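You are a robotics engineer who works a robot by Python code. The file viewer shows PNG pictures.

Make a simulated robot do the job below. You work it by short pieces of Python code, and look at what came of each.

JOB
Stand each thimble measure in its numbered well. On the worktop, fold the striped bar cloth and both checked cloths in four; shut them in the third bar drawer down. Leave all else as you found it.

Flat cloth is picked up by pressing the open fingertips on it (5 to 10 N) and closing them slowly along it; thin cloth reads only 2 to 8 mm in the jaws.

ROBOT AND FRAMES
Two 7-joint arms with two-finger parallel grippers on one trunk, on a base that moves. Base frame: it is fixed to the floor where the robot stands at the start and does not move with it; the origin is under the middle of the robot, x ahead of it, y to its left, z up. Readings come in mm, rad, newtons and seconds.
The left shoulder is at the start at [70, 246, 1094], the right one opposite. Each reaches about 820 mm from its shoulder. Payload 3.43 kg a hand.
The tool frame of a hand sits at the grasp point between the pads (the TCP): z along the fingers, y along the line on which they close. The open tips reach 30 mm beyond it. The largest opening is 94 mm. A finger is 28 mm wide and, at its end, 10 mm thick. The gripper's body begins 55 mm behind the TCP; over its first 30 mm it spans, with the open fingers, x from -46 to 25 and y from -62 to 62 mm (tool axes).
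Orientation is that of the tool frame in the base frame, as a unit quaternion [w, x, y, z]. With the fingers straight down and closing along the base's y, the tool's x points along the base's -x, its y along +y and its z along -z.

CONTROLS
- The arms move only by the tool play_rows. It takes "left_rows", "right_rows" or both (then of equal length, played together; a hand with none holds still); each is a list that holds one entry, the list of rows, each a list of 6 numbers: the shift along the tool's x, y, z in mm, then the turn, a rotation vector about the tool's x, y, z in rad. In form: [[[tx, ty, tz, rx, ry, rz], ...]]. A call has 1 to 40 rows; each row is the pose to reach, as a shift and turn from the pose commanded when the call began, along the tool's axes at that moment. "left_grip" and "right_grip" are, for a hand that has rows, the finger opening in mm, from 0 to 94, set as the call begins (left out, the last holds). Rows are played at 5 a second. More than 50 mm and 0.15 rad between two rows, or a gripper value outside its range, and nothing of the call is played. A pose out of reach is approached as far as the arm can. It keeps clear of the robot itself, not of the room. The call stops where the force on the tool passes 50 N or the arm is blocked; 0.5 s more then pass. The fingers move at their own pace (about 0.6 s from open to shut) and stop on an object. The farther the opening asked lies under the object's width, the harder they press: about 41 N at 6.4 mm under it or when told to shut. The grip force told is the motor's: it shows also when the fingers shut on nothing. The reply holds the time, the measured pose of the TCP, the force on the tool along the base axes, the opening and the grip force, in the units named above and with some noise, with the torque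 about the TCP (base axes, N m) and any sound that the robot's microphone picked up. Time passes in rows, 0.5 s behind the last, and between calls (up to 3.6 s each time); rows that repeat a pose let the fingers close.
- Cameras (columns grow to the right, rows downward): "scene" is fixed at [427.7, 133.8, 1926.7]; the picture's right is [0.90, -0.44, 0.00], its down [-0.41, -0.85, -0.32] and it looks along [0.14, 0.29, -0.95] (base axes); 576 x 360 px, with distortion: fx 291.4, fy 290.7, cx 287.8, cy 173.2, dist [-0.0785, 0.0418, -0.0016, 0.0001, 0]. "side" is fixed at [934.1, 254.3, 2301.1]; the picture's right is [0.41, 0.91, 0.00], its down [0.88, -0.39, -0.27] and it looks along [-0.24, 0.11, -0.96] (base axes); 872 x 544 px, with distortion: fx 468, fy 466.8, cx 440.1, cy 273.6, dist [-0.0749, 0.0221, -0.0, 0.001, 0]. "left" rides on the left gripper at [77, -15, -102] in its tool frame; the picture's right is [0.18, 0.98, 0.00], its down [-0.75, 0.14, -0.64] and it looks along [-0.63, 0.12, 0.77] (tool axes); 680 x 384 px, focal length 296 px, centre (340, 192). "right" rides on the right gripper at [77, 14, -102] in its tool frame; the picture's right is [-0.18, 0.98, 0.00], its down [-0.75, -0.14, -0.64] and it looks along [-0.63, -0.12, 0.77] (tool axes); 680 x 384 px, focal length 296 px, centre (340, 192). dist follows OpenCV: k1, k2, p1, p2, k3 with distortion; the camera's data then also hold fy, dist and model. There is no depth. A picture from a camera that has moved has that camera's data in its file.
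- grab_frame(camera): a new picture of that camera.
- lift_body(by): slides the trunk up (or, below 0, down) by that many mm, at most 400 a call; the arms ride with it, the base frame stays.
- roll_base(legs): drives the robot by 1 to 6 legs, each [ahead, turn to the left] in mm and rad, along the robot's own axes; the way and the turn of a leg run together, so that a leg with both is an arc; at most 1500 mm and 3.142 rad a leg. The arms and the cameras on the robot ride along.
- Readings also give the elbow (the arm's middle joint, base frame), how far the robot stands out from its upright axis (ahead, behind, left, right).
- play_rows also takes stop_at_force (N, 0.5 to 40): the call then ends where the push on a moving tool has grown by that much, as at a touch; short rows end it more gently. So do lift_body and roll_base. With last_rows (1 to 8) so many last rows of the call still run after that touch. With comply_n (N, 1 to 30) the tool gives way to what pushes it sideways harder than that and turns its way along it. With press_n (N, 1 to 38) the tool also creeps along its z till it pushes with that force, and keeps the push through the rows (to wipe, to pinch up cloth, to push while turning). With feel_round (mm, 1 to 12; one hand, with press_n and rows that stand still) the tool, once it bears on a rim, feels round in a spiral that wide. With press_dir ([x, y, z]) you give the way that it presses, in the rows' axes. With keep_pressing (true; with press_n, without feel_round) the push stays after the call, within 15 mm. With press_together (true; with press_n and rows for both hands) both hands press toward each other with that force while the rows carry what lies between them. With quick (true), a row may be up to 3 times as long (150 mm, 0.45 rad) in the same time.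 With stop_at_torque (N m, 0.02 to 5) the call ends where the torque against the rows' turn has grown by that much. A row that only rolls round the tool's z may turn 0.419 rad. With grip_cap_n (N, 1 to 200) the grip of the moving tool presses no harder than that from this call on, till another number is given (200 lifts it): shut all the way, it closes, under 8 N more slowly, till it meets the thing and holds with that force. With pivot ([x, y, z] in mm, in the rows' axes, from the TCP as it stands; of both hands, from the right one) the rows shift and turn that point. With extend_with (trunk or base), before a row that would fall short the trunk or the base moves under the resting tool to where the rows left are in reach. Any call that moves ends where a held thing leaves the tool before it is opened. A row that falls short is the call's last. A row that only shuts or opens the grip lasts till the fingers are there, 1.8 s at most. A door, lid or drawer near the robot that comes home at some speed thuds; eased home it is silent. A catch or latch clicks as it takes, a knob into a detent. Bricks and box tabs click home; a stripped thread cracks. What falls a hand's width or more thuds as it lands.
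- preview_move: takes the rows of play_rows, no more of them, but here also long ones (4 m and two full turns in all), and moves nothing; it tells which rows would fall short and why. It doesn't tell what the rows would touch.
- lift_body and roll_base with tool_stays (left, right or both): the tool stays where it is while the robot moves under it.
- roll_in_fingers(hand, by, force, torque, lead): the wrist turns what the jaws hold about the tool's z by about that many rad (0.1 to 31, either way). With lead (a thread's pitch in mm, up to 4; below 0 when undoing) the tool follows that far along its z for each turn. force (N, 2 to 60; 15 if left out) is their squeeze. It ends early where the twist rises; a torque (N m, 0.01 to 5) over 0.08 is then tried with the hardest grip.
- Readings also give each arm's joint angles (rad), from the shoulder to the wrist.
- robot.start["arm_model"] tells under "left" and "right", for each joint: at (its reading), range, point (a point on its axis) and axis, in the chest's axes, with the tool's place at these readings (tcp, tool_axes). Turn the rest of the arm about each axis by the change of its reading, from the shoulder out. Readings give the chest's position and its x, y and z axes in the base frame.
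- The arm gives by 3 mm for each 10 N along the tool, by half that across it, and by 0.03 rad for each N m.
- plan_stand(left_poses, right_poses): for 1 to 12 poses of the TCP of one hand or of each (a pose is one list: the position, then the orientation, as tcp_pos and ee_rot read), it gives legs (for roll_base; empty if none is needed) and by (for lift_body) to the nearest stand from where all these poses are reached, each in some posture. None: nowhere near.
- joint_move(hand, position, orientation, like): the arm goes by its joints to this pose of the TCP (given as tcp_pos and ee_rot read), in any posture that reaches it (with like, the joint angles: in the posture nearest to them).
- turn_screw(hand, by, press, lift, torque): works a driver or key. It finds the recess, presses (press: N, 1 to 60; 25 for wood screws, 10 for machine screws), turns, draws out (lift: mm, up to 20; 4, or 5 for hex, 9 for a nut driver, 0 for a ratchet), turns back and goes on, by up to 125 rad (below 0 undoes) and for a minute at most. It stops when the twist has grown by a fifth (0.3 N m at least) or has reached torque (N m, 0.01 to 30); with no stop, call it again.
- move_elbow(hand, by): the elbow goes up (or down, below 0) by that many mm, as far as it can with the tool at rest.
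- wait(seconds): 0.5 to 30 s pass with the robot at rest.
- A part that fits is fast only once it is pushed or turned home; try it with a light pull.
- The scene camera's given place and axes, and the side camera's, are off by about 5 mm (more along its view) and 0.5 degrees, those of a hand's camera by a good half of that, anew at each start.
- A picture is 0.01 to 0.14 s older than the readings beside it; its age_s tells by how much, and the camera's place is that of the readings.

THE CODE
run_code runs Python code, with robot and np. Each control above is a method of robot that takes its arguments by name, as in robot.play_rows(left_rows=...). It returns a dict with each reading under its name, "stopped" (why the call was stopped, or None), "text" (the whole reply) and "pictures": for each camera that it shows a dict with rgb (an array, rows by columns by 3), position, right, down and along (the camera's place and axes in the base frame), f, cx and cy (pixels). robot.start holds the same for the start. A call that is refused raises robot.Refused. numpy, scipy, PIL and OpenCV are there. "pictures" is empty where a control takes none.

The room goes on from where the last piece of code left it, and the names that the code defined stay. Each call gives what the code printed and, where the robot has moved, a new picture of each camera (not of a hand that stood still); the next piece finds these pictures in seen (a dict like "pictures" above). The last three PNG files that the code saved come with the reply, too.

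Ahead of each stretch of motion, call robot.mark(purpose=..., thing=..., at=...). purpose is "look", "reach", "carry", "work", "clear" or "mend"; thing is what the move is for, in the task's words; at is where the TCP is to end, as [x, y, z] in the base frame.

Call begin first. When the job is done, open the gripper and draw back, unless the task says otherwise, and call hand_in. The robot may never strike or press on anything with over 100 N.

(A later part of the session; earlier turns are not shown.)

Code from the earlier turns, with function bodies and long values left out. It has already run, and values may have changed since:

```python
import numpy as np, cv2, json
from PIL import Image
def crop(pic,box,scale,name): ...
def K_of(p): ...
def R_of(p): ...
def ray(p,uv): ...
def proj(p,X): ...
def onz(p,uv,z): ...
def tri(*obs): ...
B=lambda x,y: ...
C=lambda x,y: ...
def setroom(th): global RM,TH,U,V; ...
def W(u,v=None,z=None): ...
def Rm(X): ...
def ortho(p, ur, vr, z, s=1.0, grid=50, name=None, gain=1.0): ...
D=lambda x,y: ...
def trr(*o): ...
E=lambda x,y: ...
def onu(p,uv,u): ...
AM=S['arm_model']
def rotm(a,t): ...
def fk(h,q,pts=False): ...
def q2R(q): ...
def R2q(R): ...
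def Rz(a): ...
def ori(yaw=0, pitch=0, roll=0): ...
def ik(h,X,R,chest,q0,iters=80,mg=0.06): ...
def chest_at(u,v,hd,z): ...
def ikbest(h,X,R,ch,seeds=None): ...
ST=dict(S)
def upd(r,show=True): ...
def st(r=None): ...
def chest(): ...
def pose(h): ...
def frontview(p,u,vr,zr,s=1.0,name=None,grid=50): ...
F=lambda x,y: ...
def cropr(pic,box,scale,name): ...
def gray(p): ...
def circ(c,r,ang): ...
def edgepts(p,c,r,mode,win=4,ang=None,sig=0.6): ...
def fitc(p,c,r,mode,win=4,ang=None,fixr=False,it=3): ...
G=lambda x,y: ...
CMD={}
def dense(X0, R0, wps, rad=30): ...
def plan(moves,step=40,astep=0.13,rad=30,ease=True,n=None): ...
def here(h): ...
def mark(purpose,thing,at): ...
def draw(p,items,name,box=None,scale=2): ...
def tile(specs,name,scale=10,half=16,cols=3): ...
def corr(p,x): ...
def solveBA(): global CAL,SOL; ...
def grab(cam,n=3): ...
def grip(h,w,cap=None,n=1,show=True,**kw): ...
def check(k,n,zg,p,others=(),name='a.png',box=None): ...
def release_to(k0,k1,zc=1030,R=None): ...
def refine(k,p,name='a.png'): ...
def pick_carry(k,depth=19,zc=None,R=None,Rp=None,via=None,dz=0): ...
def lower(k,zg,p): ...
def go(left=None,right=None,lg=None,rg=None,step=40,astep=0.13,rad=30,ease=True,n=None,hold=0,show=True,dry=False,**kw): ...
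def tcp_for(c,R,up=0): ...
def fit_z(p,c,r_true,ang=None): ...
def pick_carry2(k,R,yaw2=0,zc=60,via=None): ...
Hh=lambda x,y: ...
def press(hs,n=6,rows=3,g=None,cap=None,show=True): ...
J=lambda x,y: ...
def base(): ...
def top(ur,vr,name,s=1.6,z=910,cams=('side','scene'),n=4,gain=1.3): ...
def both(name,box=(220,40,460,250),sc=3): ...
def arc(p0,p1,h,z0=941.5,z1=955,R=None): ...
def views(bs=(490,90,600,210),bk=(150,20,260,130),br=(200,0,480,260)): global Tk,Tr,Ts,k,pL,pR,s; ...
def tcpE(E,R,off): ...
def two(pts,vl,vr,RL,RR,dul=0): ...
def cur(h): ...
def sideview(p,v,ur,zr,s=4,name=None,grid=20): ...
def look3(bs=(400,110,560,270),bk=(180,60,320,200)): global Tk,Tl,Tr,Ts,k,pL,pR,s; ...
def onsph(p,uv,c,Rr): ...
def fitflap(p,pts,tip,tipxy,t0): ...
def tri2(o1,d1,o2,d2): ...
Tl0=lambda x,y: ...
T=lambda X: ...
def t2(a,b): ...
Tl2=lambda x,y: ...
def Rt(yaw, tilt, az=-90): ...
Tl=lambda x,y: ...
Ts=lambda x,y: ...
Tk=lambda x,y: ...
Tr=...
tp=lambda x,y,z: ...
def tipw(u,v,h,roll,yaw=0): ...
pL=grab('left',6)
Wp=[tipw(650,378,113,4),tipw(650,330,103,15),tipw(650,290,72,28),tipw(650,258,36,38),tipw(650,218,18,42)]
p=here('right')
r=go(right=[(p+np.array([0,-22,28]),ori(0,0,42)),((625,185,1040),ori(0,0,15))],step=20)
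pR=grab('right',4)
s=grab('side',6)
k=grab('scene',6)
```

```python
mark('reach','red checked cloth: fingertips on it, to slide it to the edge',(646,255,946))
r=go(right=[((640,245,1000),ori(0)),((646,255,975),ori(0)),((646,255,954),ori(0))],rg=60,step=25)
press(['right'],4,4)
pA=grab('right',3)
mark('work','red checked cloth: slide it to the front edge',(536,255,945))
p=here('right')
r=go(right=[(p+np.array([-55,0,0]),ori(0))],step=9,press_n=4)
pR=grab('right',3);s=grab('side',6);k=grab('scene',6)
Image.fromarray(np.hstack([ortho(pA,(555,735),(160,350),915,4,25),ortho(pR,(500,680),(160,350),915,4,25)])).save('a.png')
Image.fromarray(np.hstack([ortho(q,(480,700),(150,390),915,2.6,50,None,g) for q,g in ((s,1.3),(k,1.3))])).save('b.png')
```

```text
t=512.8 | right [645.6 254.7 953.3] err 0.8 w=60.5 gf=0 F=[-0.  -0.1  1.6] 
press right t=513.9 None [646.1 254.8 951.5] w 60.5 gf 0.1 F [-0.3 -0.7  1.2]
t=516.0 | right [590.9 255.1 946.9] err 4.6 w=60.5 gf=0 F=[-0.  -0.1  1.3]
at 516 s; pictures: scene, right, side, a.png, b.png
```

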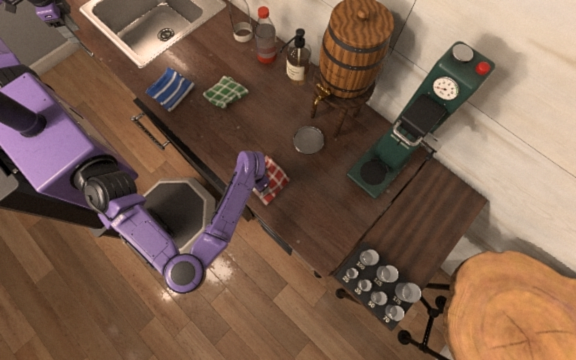

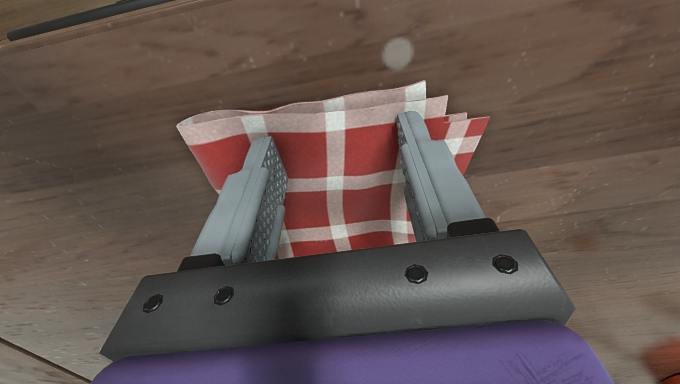

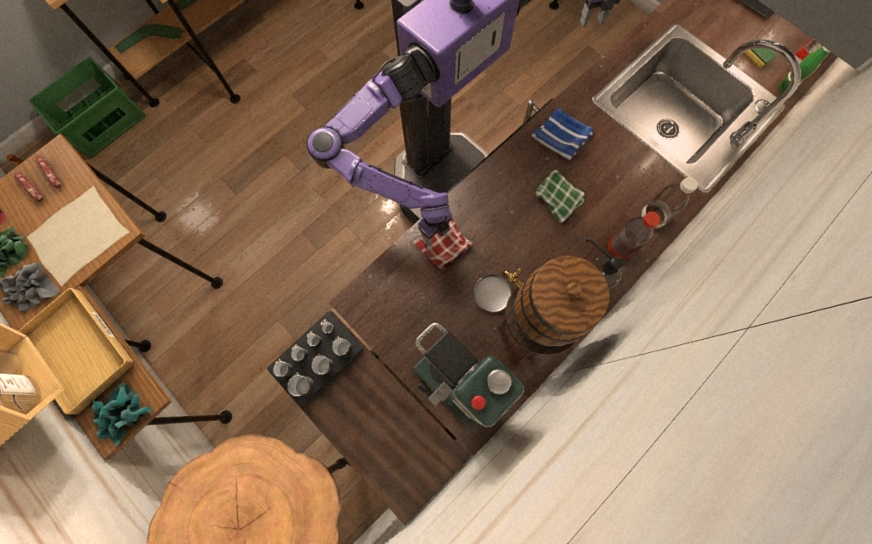

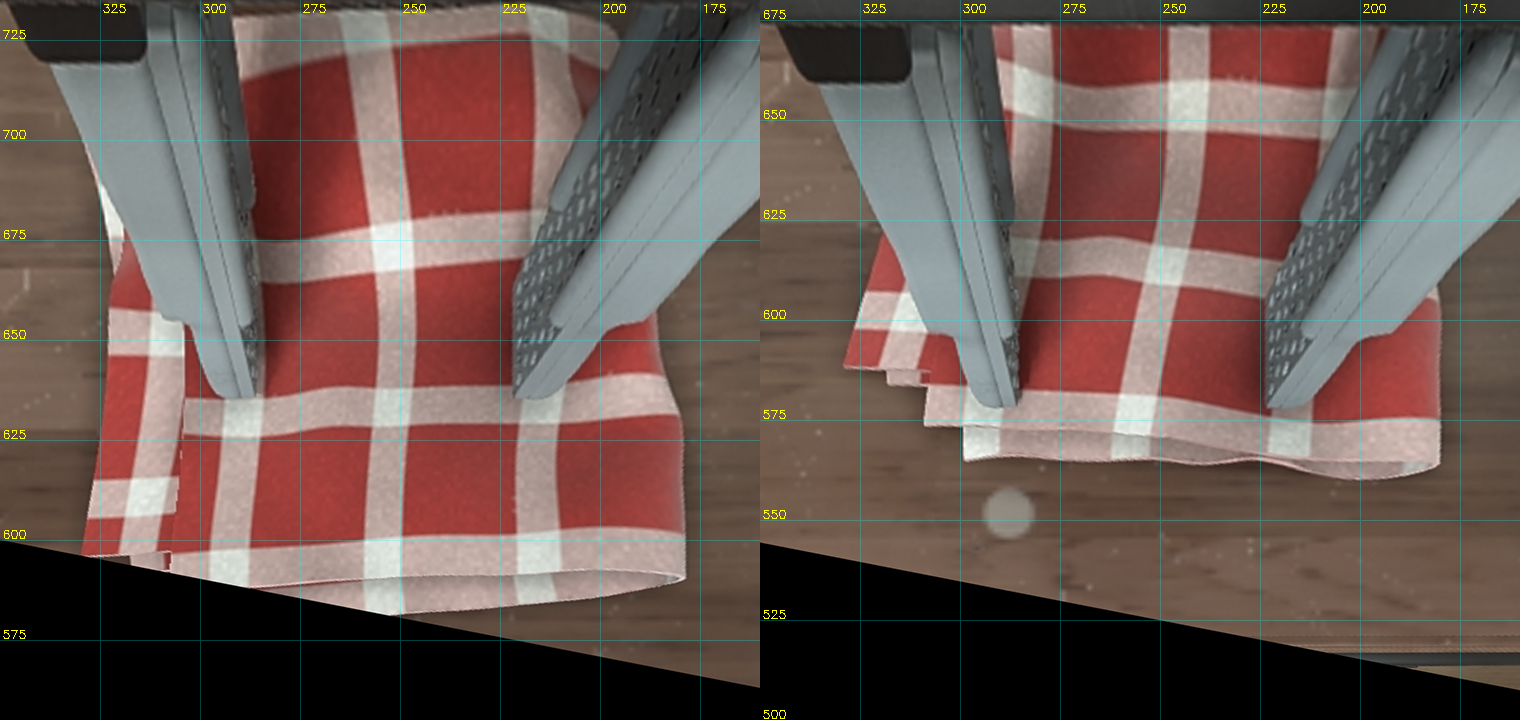

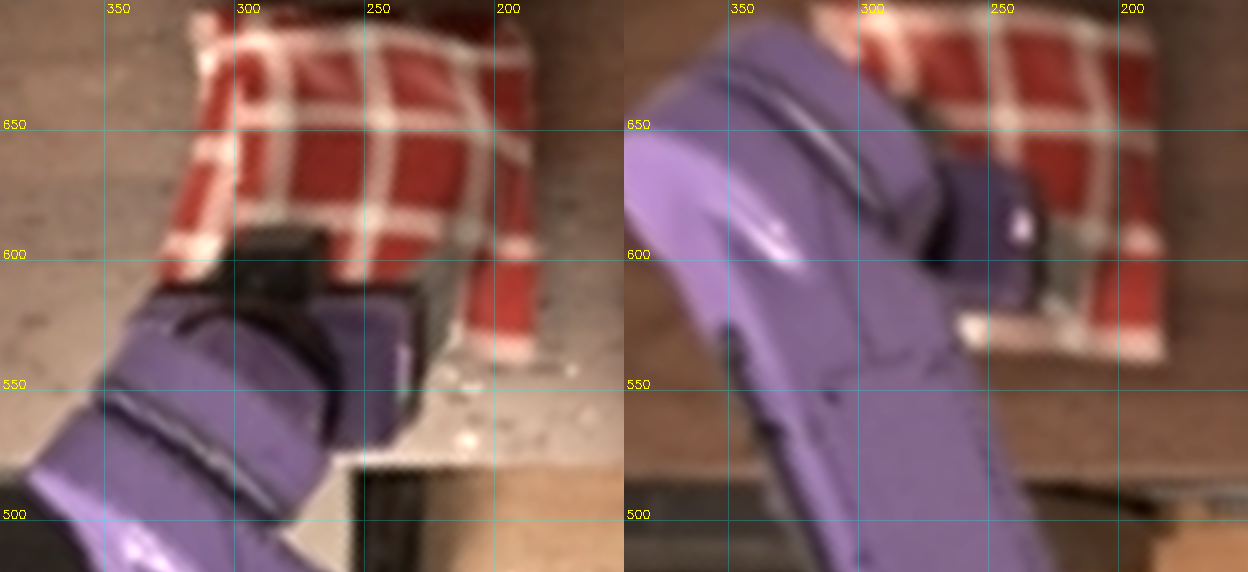

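```python
CMD.pop('right',None)
mark('mend','red checked cloth: fingertips back to its middle',(636,255,946))
r=go(right=[((593,255,970),ori(0)),((636,255,972),ori(0)),((636,255,947),ori(0))],step=20,rad=12)
press(['right'],7,4)
pA=grab('right',3)
mark('work','red checked cloth: slide it to the front edge',(537,255,945))
p=here('right')
r=go(right=[(p+np.array([-50,0,0]),ori(0))],step=10,press_n=7)
pR=grab('right',3);s=grab('side',6);k=grab('scene',6)
Image.fromarray(np.hstack([ortho(pA,(550,730),(160,350),915,4,25),ortho(pR,(500,680),(160,350),915,4,25)])).save('a.png')
Image.fromarray(np.hstack([ortho(q,(480,700),(150,390),915,2.6,50,None,g) for q,g in ((s,1.3),(k,1.3))])).save('b.png')
```

```text
t=517.6 | right [636.  255.3 946.6] err 0.5 w=60.5 gf=0 F=[-0.2  0.5  0.5] 
press right t=518.6 None [635.9 255.6 943.9] w 60.2 gf 0.1 F [-0.6 -1.1  6.7]
t=520.3 | right [586.9 255.2 943.8] err 1.0 w=60.5 gf=0 F=[1.1 0.3 5.9]
at 520 s; pictures: scene, right, side, a.png, b.png
```

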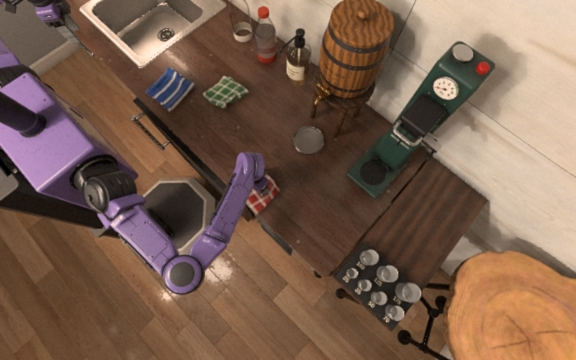

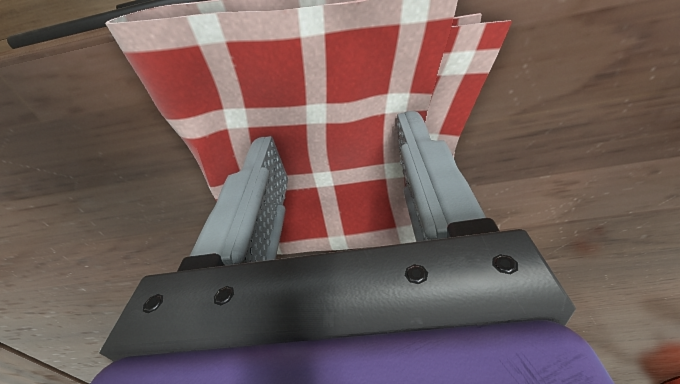

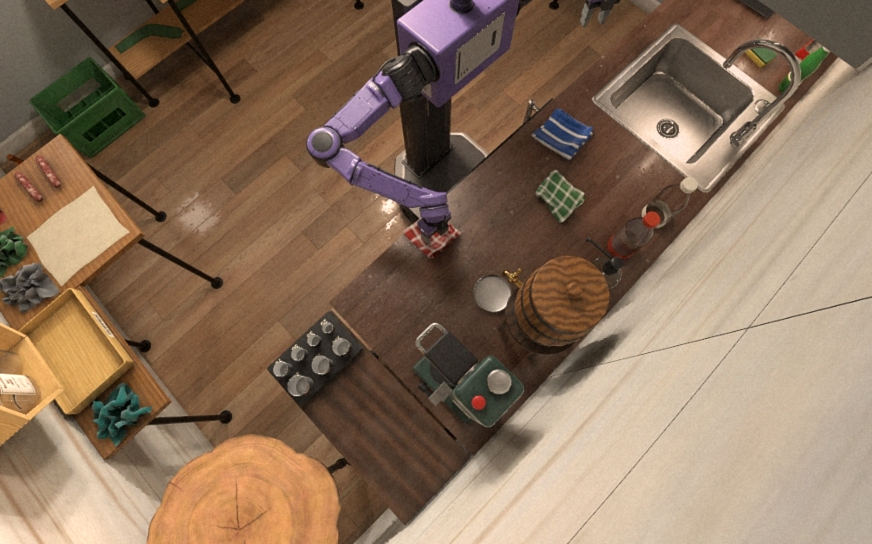

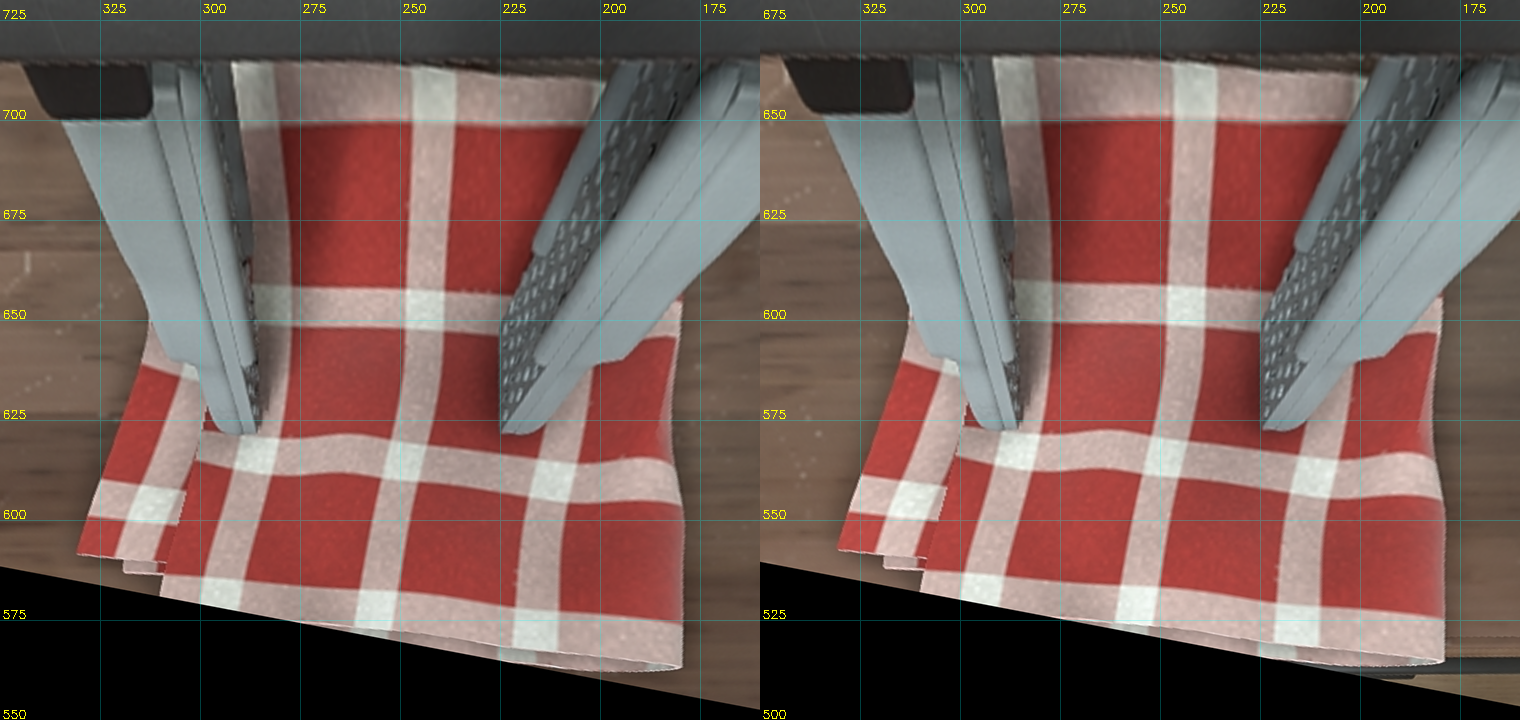

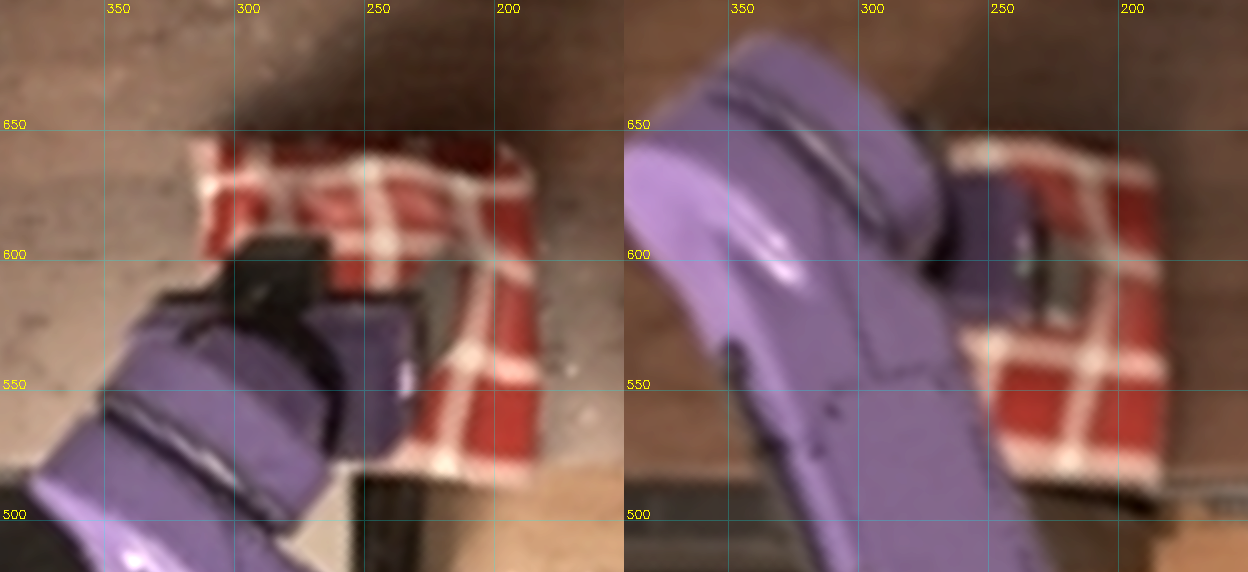

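```python
p=here('right')
r=go(right=[((543,255,p[2]),ori(5))],step=10,press_n=7)
CMD['right']=(pose('right')[0],ori(5))
mark('clear','red checked cloth: lift off',(400,200,1000))
r=go(right=[((543,255,1000),ori(5)),((430,215,1010),ori(20,10))],step=30)
pR=grab('right',3);s=grab('side',6);k=grab('scene',6)
Image.fromarray(np.ascontiguousarray(pR['rgb'][::-1,::-1])).resize((1360,768),Image.BICUBIC).save('c.png')
Image.fromarray(np.hstack([ortho(q,(440,660),(150,390),910,2.6,50,None,g) for q,g in ((s,1.3),(k,1.3))])).save('b.png')
print(ST['left_elbow'] if 'left_elbow' in ST else [k_ for k_ in ST])
```

```text
t=522.0 | right [544.1 255.2 943.7] err 1.1 w=60.5 gf=0 F=[1.9 0.3 8.5] 
t=524.0 | right [ 428.7  214.7 1007.2] err 3.1 w=60.5 gf=0 F=[0.4 1.4 1.7] 
[-151.0, 1251.0, 1230.0]
at 524 s; pictures: scene, right, side, c.png, b.png
```

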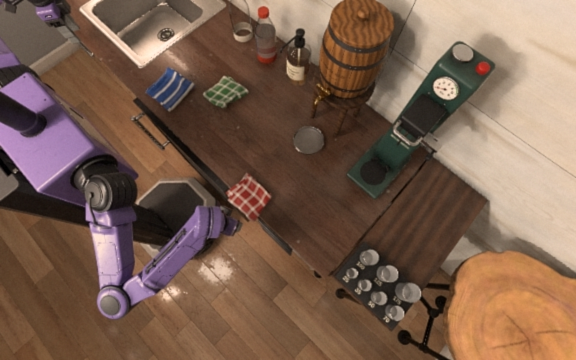

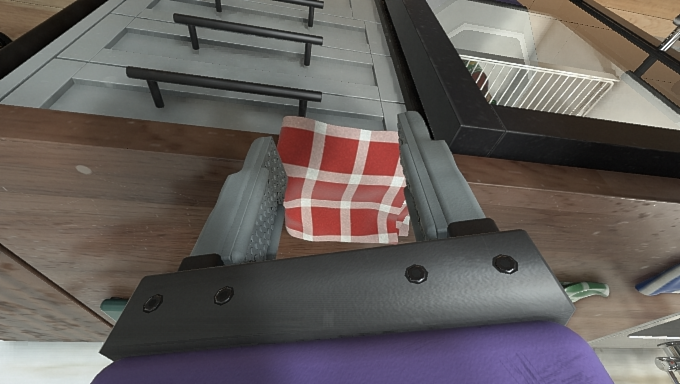

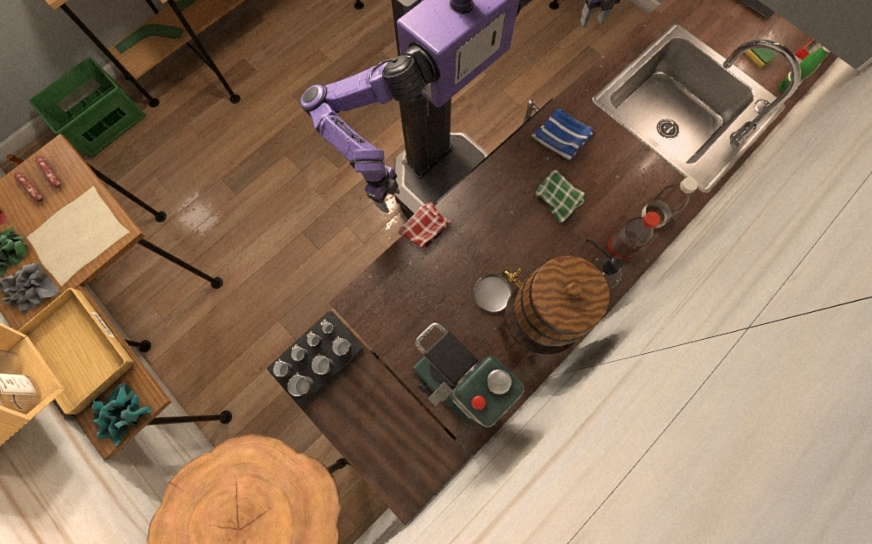

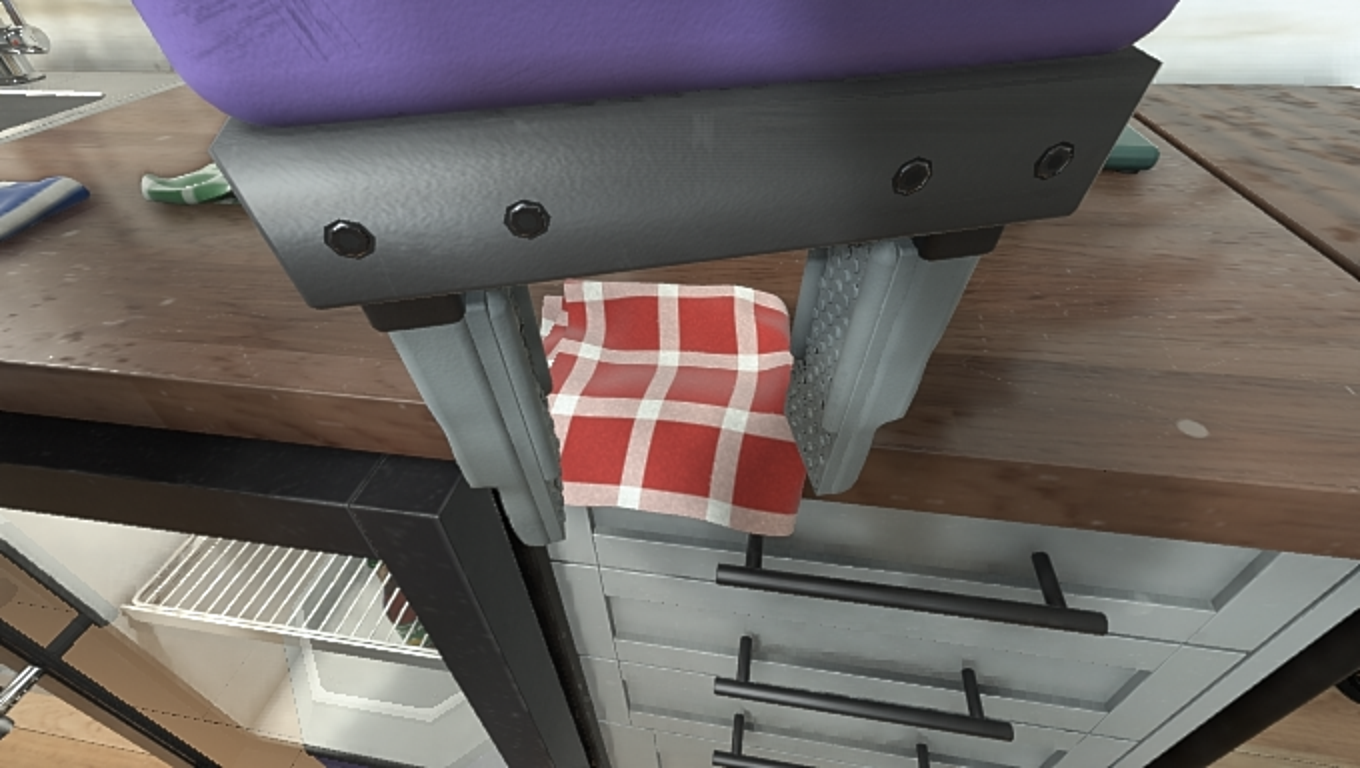

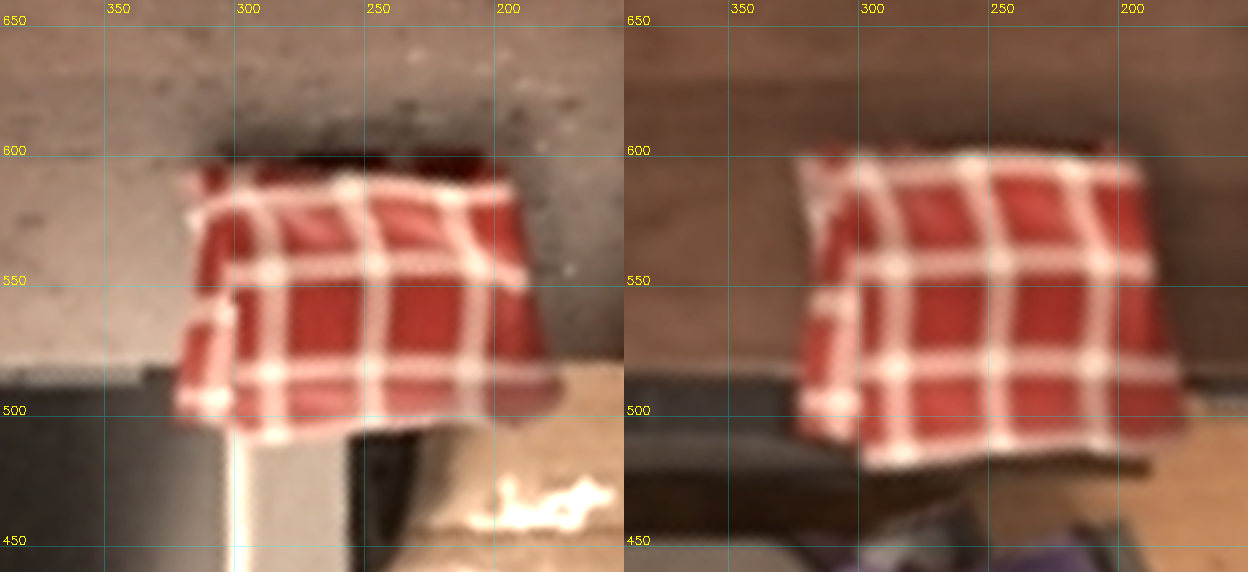

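```python
Tr=lambda x,y:(680-x/2-.5,384-y/2-.5)
def onu(p,uv,u):
    d=ray(p,uv)@RM;o=np.array(p['position'])@RM;return (o+d*(u-o[0])/d[0]).round(1)
Pk=lambda x,y:proj(k,W(660-y/2.6,390-(x-624)/2.6,910));Ps=lambda x,y:proj(s,W(660-y/2.6,390-x/2.6,910))
print('stripe end a',trr((pR,Tr(628,509)),(k,Pk(1000,448)),(s,Ps(372,430))))
print('stripe end b',trr((pR,Tr(718,524)),(k,Pk(1095,450)),(s,Ps(468,422))))
print('table edge top',[Rm(onz(pR,Tr(*q),907)) for q in ((20,362),(400,398),(900,450),(1340,490))])
print('table edge bottom',[onu(pR,Tr(*q),521) for q in ((20,413),(400,453),(900,508),(1340,556))])
print('door corner',[onu(pR,Tr(440,516),u) for u in (488,493,498)], trr((pR,Tr(440,516)),(pL,Tl(1358,455))))
print('handles',[onu(pR,Tr(*q),520) for q in ((717,573),(1106,624),(714,686),(1012,730),(713,760))])
print(np.round(AM['right']['range'],2)); print(ST['right_joint angles']); print([ (k_,ST[k_]) for k_ in ST if 'chest' in k_ or 'stands' in k_ or 'trunk' in k_])
```

```text
stripe end a (array([487.7, 251.7, 887.6]), [0.5, 0.9, 0.9])
stripe end b (array([488.4, 214.5, 883.6]), [1.7, 0.7, 1.4])
table edge top [array([520.4, 591. , 907. ]), array([521.3, 370.2, 907. ]), array([519.4, 140. , 907. ]), array([521.2, -21.7, 907. ])]
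table edge bottom [array([521. , 630.2, 864.4]), array([521. , 384.5, 866.9]), array([521. , 131.9, 867.9]), array([521. , -44.5, 868.7])]
door corner [array([488. , 346. , 863.8]), array([493. , 350.9, 856.4]), array([498. , 355.7, 849. ])] (array([499.8, 356.6, 847.6]), [0.8, 0.8])
handles [array([520. , 215.9, 795.8]), array([520. ,  16.8, 796.7]), array([520. , 216.4, 651.2]), array([520. ,  18.5, 657.7]), array([520. , 216. , 503.2])]
[[-1.15  2.97]
 [-0.4   2.57]
 [-2.57  2.57]
 [ 0.03  2.51]
 [-2.86  2.86]
 [-2.86  2.86]
 [-3.    3.  ]]
[2.101, 2.546, 1.306, 2.456, -0.963, -2.213, 0.375]
[('trunk travel left (down, up)', [-783.0, 57.0]), ('stands out', [360.0, 270.0, 600.0, 550.0]), ('chest position', [-52.3, 716.5, 1202.3]), ('chest axes', [[0.9351, 0.3543, -0.0003], [-0.3543, 0.9351, -0.0001], [0.0002, 0.0001, 1.0]])]
at 524 s; pictures: none, as the robot has not moved
```

```python
qR=np.array(ST['right_joint angles'])
seeds=[qR,np.array([2.2,1.51,0.75,2.04,-1.13,-1.66,-0.54]),np.array([1.0,1.0,0,1.5,0,-0.5,0]),np.array([0.3,0.6,0.3,1.0,0,0.5,0]),np.array([0.0,1.0,0.5,2.0,0,0.5,1.0]),np.array([-0.5,0.5,0.0,2.0,0,0.5,-1.0])]
P={'hdl60':((510,115,514),ori(90,0,-60)),'hdl60e':((200,115,514),ori(90,0,-60)),
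   'hdlL60':((510,160,514),ori(90,0,-60)),'hdlL60e':((200,160,514),ori(90,0,-60)),
   'clampR':((486,255,913),ori(90,0,-85)),'preR':((430,255,895),ori(90,0,-85)),
   'clampR100':((486,100,913),ori(90,0,-85)),'preR100':((430,100,895),ori(90,0,-85)),
   'green':((765,635,944),ori(0,10)),'striped':((620,822,944),ori(0,0)),'edge':((543,255,944),ori(0)),
   'putA':((370,230,490),ori(90,0,-45)),'putB':((370,30,490),ori(90,0,-45)),'putC':((250,130,490),ori(90,0,-45))}
for bu in (202,130,60):
  for z in (1203,1120,1040):
    ch=chest_at(bu,689,0,z);out=[]
    for n,(x,R) in P.items():
        q,e,_=ikbest('right',W(x),R,ch,seeds);out.append('%s:%d'%(n,e) if e>1.5 else '')
    print(bu,z,[o for o in out if o])
```

```text
202 1203 ['hdl60:59', 'hdl60e:83', 'hdlL60:38', 'hdlL60e:64', 'putB:81', 'putC:49']
202 1120 ['hdl60e:21', 'hdlL60e:2', 'clampR:10', 'putB:18']
202 1040 ['clampR:52', 'preR:43']
130 1203 ['hdl60:68', 'hdl60e:62', 'hdlL60:48', 'hdlL60e:46', 'putB:82', 'putC:35']
130 1120 ['hdl60e:1', 'putB:21']
130 1040 ['clampR:36', 'preR:42']
60 1203 ['hdl60:86', 'hdl60e:56', 'hdlL60:67', 'hdlL60e:38', 'green:9', 'striped:11', 'putB:90', 'putC:34']
60 1120 ['hdl60:18', 'green:5', 'striped:9', 'putB:29']
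60 1040 ['clampR:5', 'preR:24', 'green:11', 'striped:13']
at 524 s; pictures: none, as the robot has not moved
```

```python
for z in (1130,1110,1090):
    ch=chest_at(202,689,0,z);out=[]
    P={}
    for y in (0,10,20):
        for t in (85,75):
            R=ori(90+y,0,-t);d=R[:,2]@RM
            tip=np.array([515,255,908.])
            P['cl y%d t%d'%(y,t)]=(tip-30*d,R);P['pre y%d t%d'%(y,t)]=(tip-80*d-np.array([0,0,20]),R)
    for t in (45,55):
        for u in (510,200,130):
            P['h t%d u%d'%(t,u)]=((u,160,514),ori(90,0,-t))
    for n,(x,R) in P.items():
        q,e,_=ikbest('right',W(x),R,ch,seeds);out.append('%s:%d'%(n,e))
    print(z,out)
```

```text
1130 ['cl y0 t85:3', 'pre y0 t85:0', 'cl y0 t75:24', 'pre y0 t75:21', 'cl y10 t85:0', 'pre y10 t85:0', 'cl y10 t75:0', 'pre y10 t75:0', 'cl y20 t85:0', 'pre y20 t85:0', 'cl y20 t75:0', 'pre y20 t75:0', 'h t45 u510:0', 'h t45 u200:0', 'h t45 u130:0', 'h t55 u510:0', 'h t55 u200:0', 'h t55 u130:22']
1110 ['cl y0 t85:15', 'pre y0 t85:5', 'cl y0 t75:35', 'pre y0 t75:32', 'cl y10 t85:0', 'pre y10 t85:0', 'cl y10 t75:9', 'pre y10 t75:2', 'cl y20 t85:0', 'pre y20 t85:0', 'cl y20 t75:0', 'pre y20 t75:0', 'h t45 u510:0', 'h t45 u200:0', 'h t45 u130:0', 'h t55 u510:0', 'h t55 u200:0', 'h t55 u130:9']
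1090 ['cl y0 t85:26', 'pre y0 t85:17', 'cl y0 t75:45', 'pre y0 t75:42', 'cl y10 t85:1', 'pre y10 t85:0', 'cl y10 t75:18', 'pre y10 t75:10', 'cl y20 t85:0', 'pre y20 t85:0', 'cl y20 t75:0', 'pre y20 t75:0', 'h t45 u510:0', 'h t45 u200:0', 'h t45 u130:0', 'h t55 u510:0', 'h t55 u200:0', 'h t55 u130:0']
at 524 s; pictures: none, as the robot has not moved
```

```python
mark('reach','third bar drawer: handle',(462,158,550))
r=robot.lift_body(by=-85);upd(r,False);CMD.clear()
print(r['stopped'],Rm(r['right_tcp_pos']),r['chest position'])
Rh=ori(90,0,-52)
Wp=[((405,185,770),ori(55,5,-22)),((440,162,620),ori(85,0,-48)),((466,158,548),Rh)]
r=go(right=Wp,dry=True)
if 'every row' in r['text']:
    r=go(right=Wp,rg=40)
    pR=grab('right',4);k=grab('scene',4)
    Image.fromarray(np.ascontiguousarray(pR['rgb'][::-1,::-1])).resize((1360,768),Image.BICUBIC).save('c.png')
    st()
```

```text
None [428.6 214.5 922.8] [-52.6, 716.3, 1117.8]
every row is in reach
t=529.0 | right [464.9 158.2 547.3] err 1.3 w=39.7 gf=0 F=[0.5 3.1 2.5] 
t=529.0 stop=None
 left room [ 499.7 1009.4 1115.5] w=45.8 gf=0 F=[ 0.4 -0.7 -0.4] q=[ 2.71  1.54  1.12  2.33  0.15 -2.74  1.56]
 right room [464.9 158.2 547.3] w=39.7 gf=0 F=[0.5 3.1 2.5] q=[ 2.42  2.2  -0.26  1.27 -2.51  0.51 -1.48]
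at 529 s; pictures: scene, right, left, side, c.png
```

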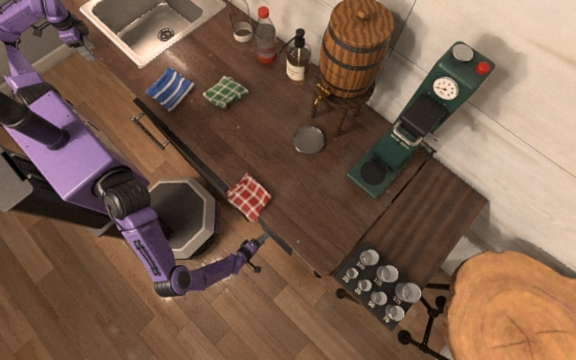

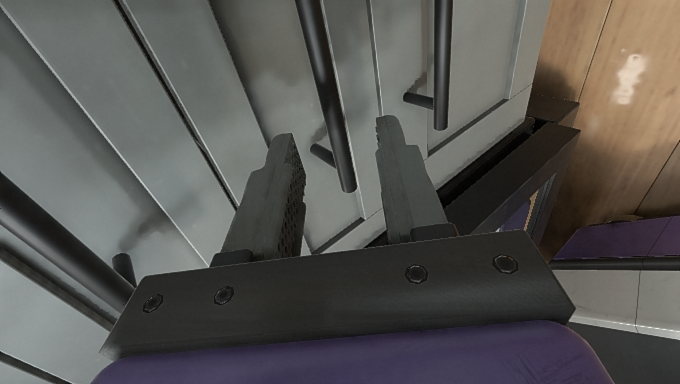

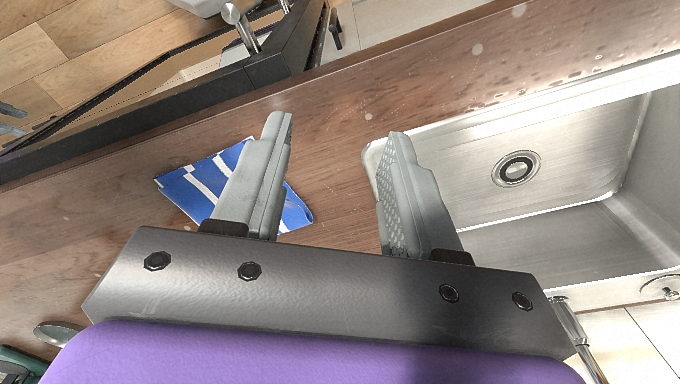

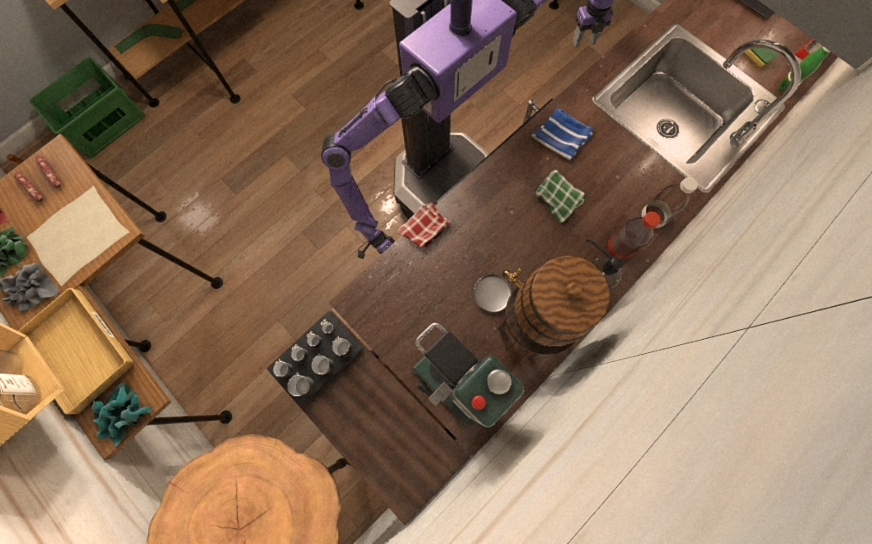

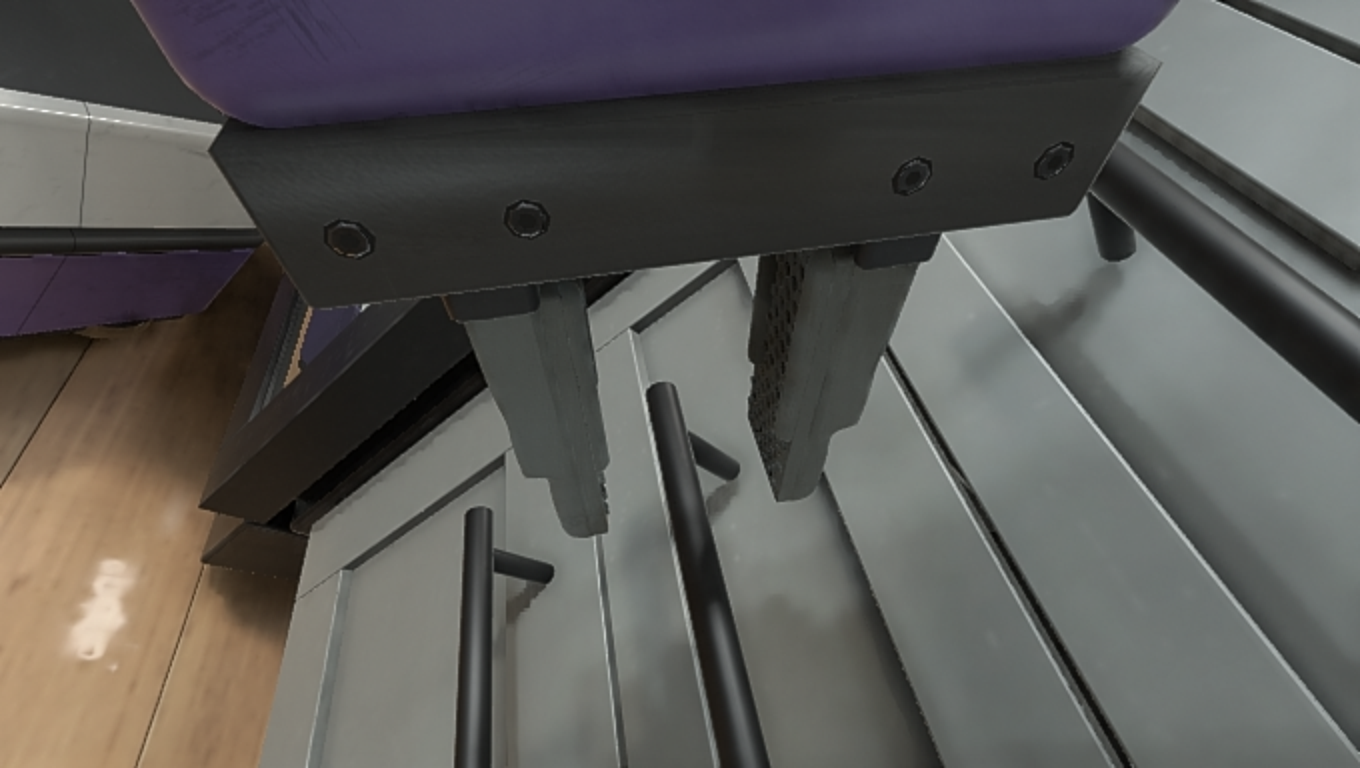

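```python
for u in (512,516,520,524):
    print(u,onu(pR,Tr(662,385),u),onu(pR,Tr(743,767),u),'2nd',onu(pR,Tr(1359,381),u),onu(pR,Tr(1110,172),u))
for u in (545,550,555): print('post foot',u,onu(pR,Tr(733,470),u),'gap above',onu(pR,Tr(1125,767),u),onu(pR,Tr(888,350),u),'gap below',onu(pR,Tr(600,545),u))
a=ray(pR,Tr(718,767));b=ray(pR,Tr(768,767));X=W(onu(pR,Tr(743,767),520));print('dia',np.arccos(a@b)*np.linalg.norm(X-pR['position']))
```

```text
512 [512.  210.8 513.8] [512.   97.3 512.6] 2nd [512.  121.6 646.1] [512.  186.7 647. ]
516 [516.  214.6 511.4] [516.   97.8 510.1] 2nd [516.  122.8 647.6] [516.  189.8 648.5]
520 [520.  218.5 508.9] [520.   98.3 507.7] 2nd [520.  124.1 649.1] [520. 193. 650.]
524 [524.  222.4 506.5] [524.   98.8 505.2] 2nd [524.  125.3 650.5] [524.  196.2 651.5]
post foot 545 [545.  187.8 514.9] gap above [545.   81.1 580.6] [545.  198.5 581.1] gap below [545.  188.1 448.8]
post foot 550 [550.  191.  512.5] gap above [550.   81.1 580.2] [550.  202.  580.6] gap below [550.  191.3 444.4]
post foot 555 [555.  194.3 510. ] gap above [555.   81.2 579.7] [555.  205.5 580.2] gap below [555.  194.5 440. ]
dia 11.857807496695235
at 529 s; pictures: none, as the robot has not moved
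```

```python
mark('reach','third bar drawer: handle',(510.5,158,515.3))
r=go(right=[((487,158,533.5),Rh),((510.5,158,515.3),Rh)],rg=28,step=15,stop_at_force=8)
if not r['stopped']:
    grip('right',0,cap=200,n=2)
    mark('work','third bar drawer: pull it open',(230,158,515.3))
    r=go(right=[((485,158,515.3),Rh)],step=6,stop_at_force=32)
    if not r['stopped']:
        r=go(right=[((310,158,515.3),Rh)],step=18,comply_n=8)
    pR=grab('right',4);k=grab('scene',4);s=grab('side',4)
    crop(k,(180,170,340,320),5,'a.png');crop(s,(300,170,460,330),5,'b.png')
    Image.fromarray(np.ascontiguousarray(pR['rgb'][::-1,::-1])).resize((1360,768),Image.BICUBIC).save('c.png')
    st()
```

```text
t=531.8 | right [509.  158.1 514.7] err 1.6 w=27.8 gf=0 F=[0.4 2.5 2.2] 
grip right t=532.6 None [510.3 158.3 515.7] 11.5 41.1 [2.1 2.4 6.3]
t=534.4 | right [483.9 158.3 515.7] err 1.2 w=11.5 gf=41 F=[2.4 3.2 4.6] 
t=537.2 | right [310.7 158.  515.9] err 1.0 w=11.5 gf=41 F=[6.2 1.1 4.5] 
t=537.2 stop=None
 left room [ 500.2 1010.  1115.7] w=45.8 gf=0 F=[ 0.4 -0.9 -1.2] q=[ 2.71  1.54  1.12  2.33  0.15 -2.75  1.57]
 right room [310.7 158.  515.9] w=11.5 gf=41 F=[6.2 1.1 4.5] q=[ 2.36  2.27 -0.49  1.01 -2.58  1.   -1.64]
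at 537 s; pictures: scene, right, side, a.png, b.png, c.png
```

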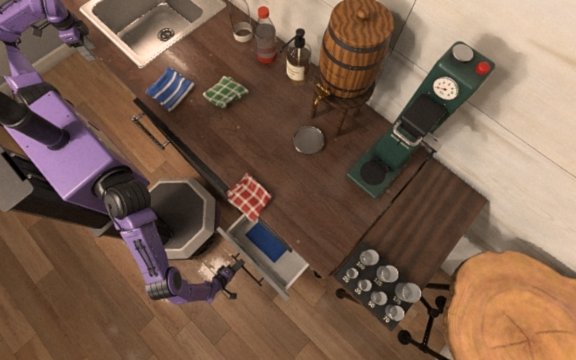

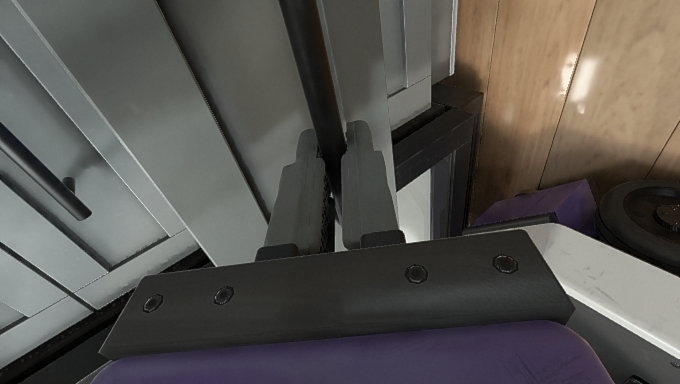

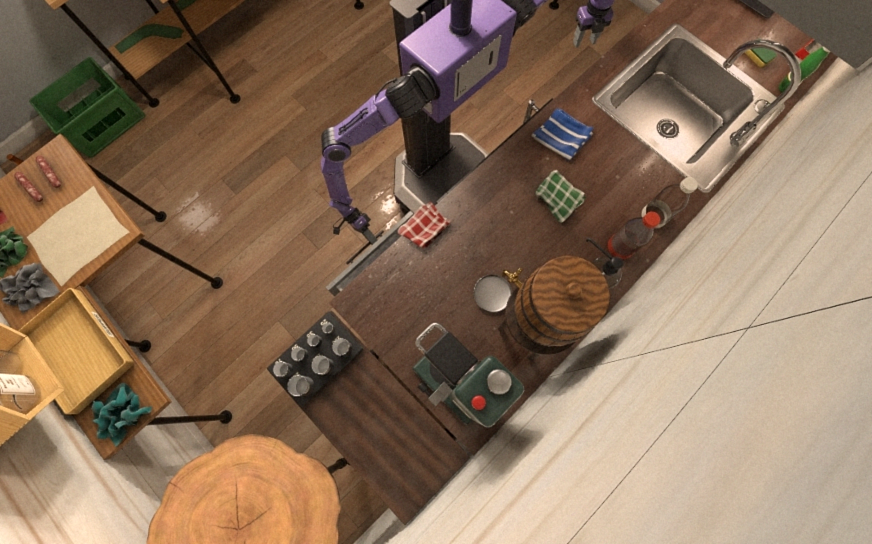

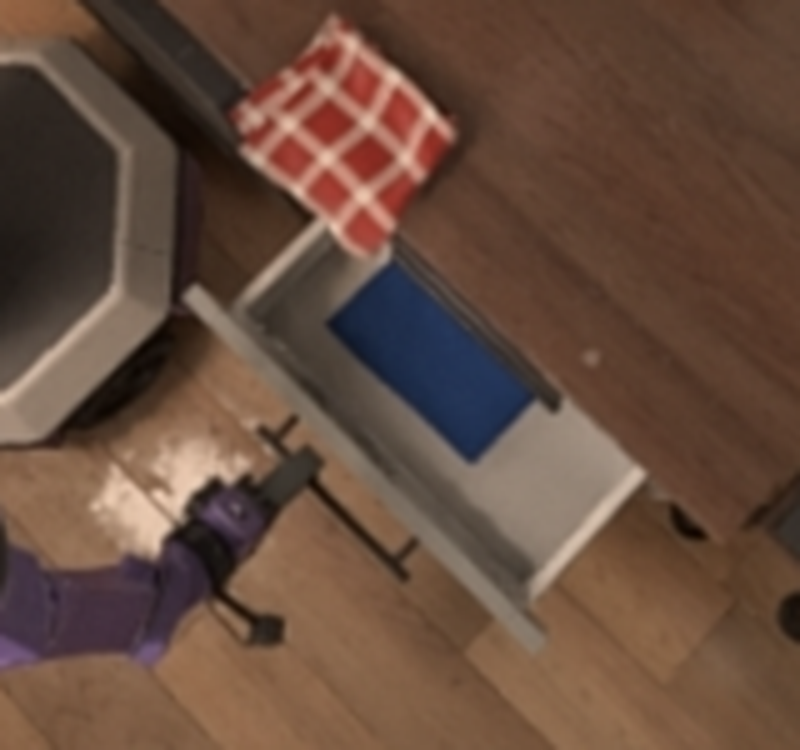

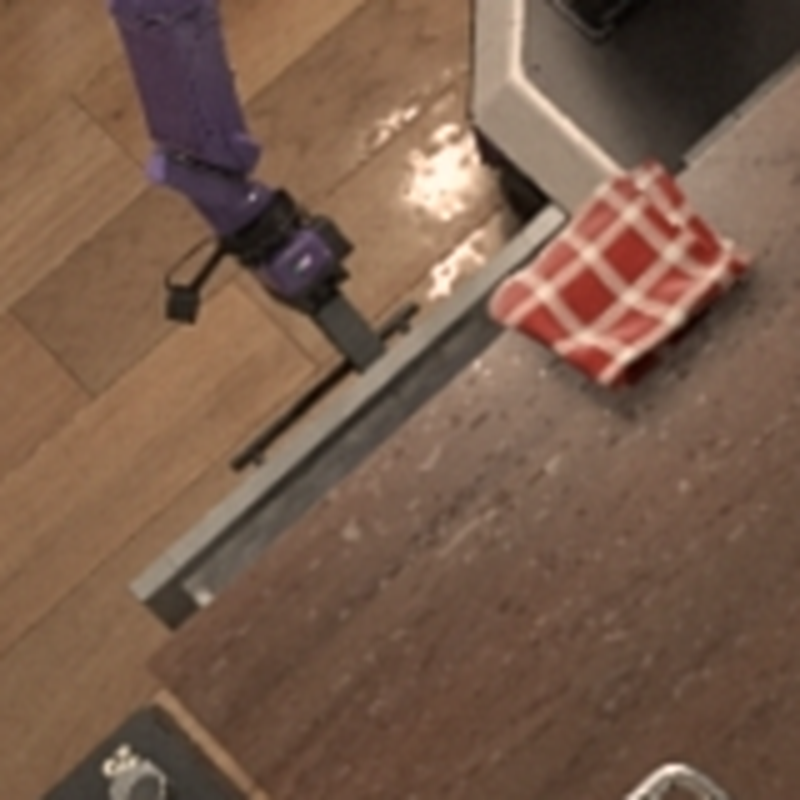

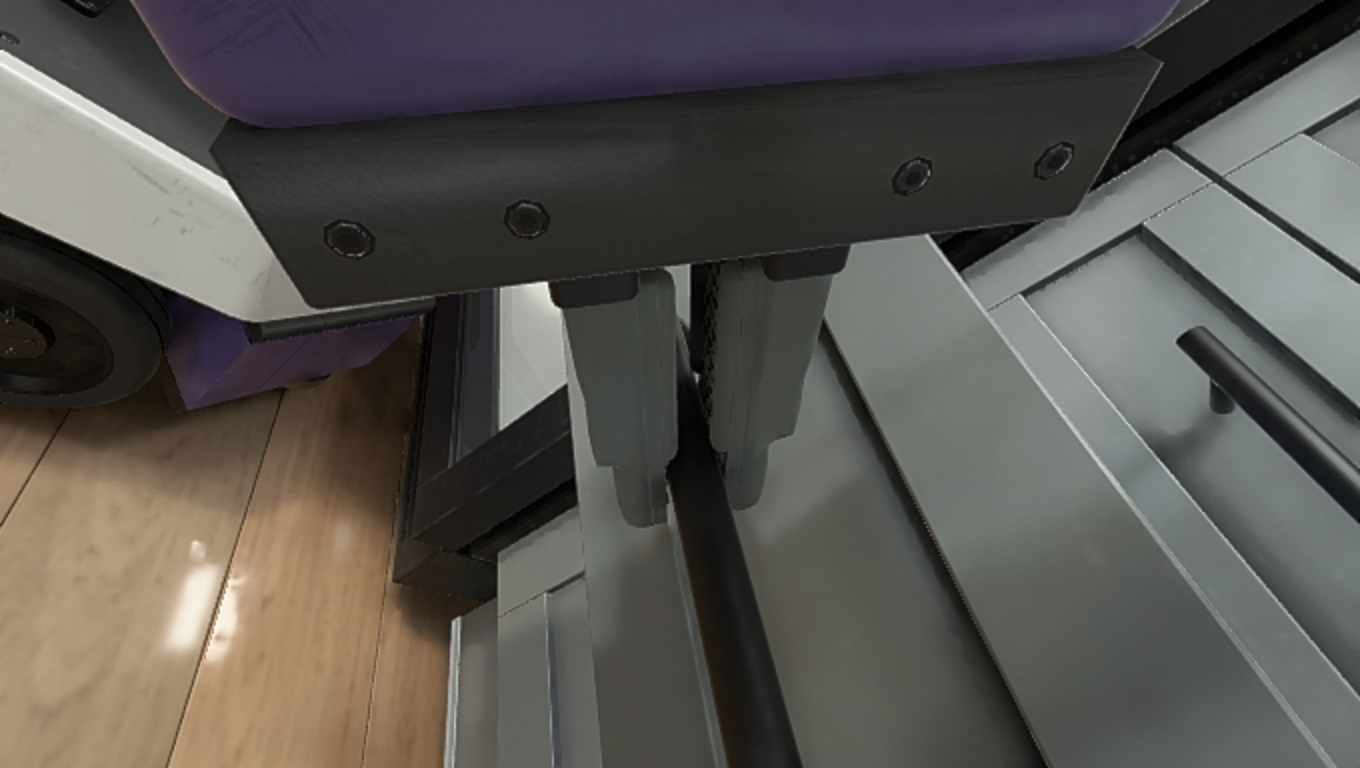

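```python
CMD['right']=(W(310,158,515.3),Rh)
mark('work','third bar drawer: pull it fully open',(150,158,515.3))
r=go(right=[((150,158,515.3),Rh)],step=10,dry=True)
r=go(right=[((150,158,515.3),Rh)],step=10,stop_at_force=10)
k=grab('scene',8);s=grab('side',6)
crop(k,(180,180,330,330),6,'a.png');crop(s,(280,170,440,330),5,'b.png')
ortho(k,(150,600),(-150,380),470,2,50,'c.png',1.5);st()
```

```text
every row is in reach
t=544.3 | right [151.5 157.6 516. ] err 1.7 w=11.5 gf=41 F=[ 4.4 -2.7 -2. ] 
t=544.3 stop=None
 left room [ 500.2 1008.6 1116.4] w=45.8 gf=0 F=[ 0.1 -0.1 -0.4] q=[ 2.71  1.54  1.12  2.32  0.16 -2.75  1.57]
 right room [151.5 157.6 516. ] w=11.5 gf=41 F=[ 4.4 -2.7 -2. ] q=[ 2.55  2.49 -1.18  0.36 -2.46  1.65 -1.74]
at 544 s; pictures: scene, right, side, a.png, b.png, c.png
```

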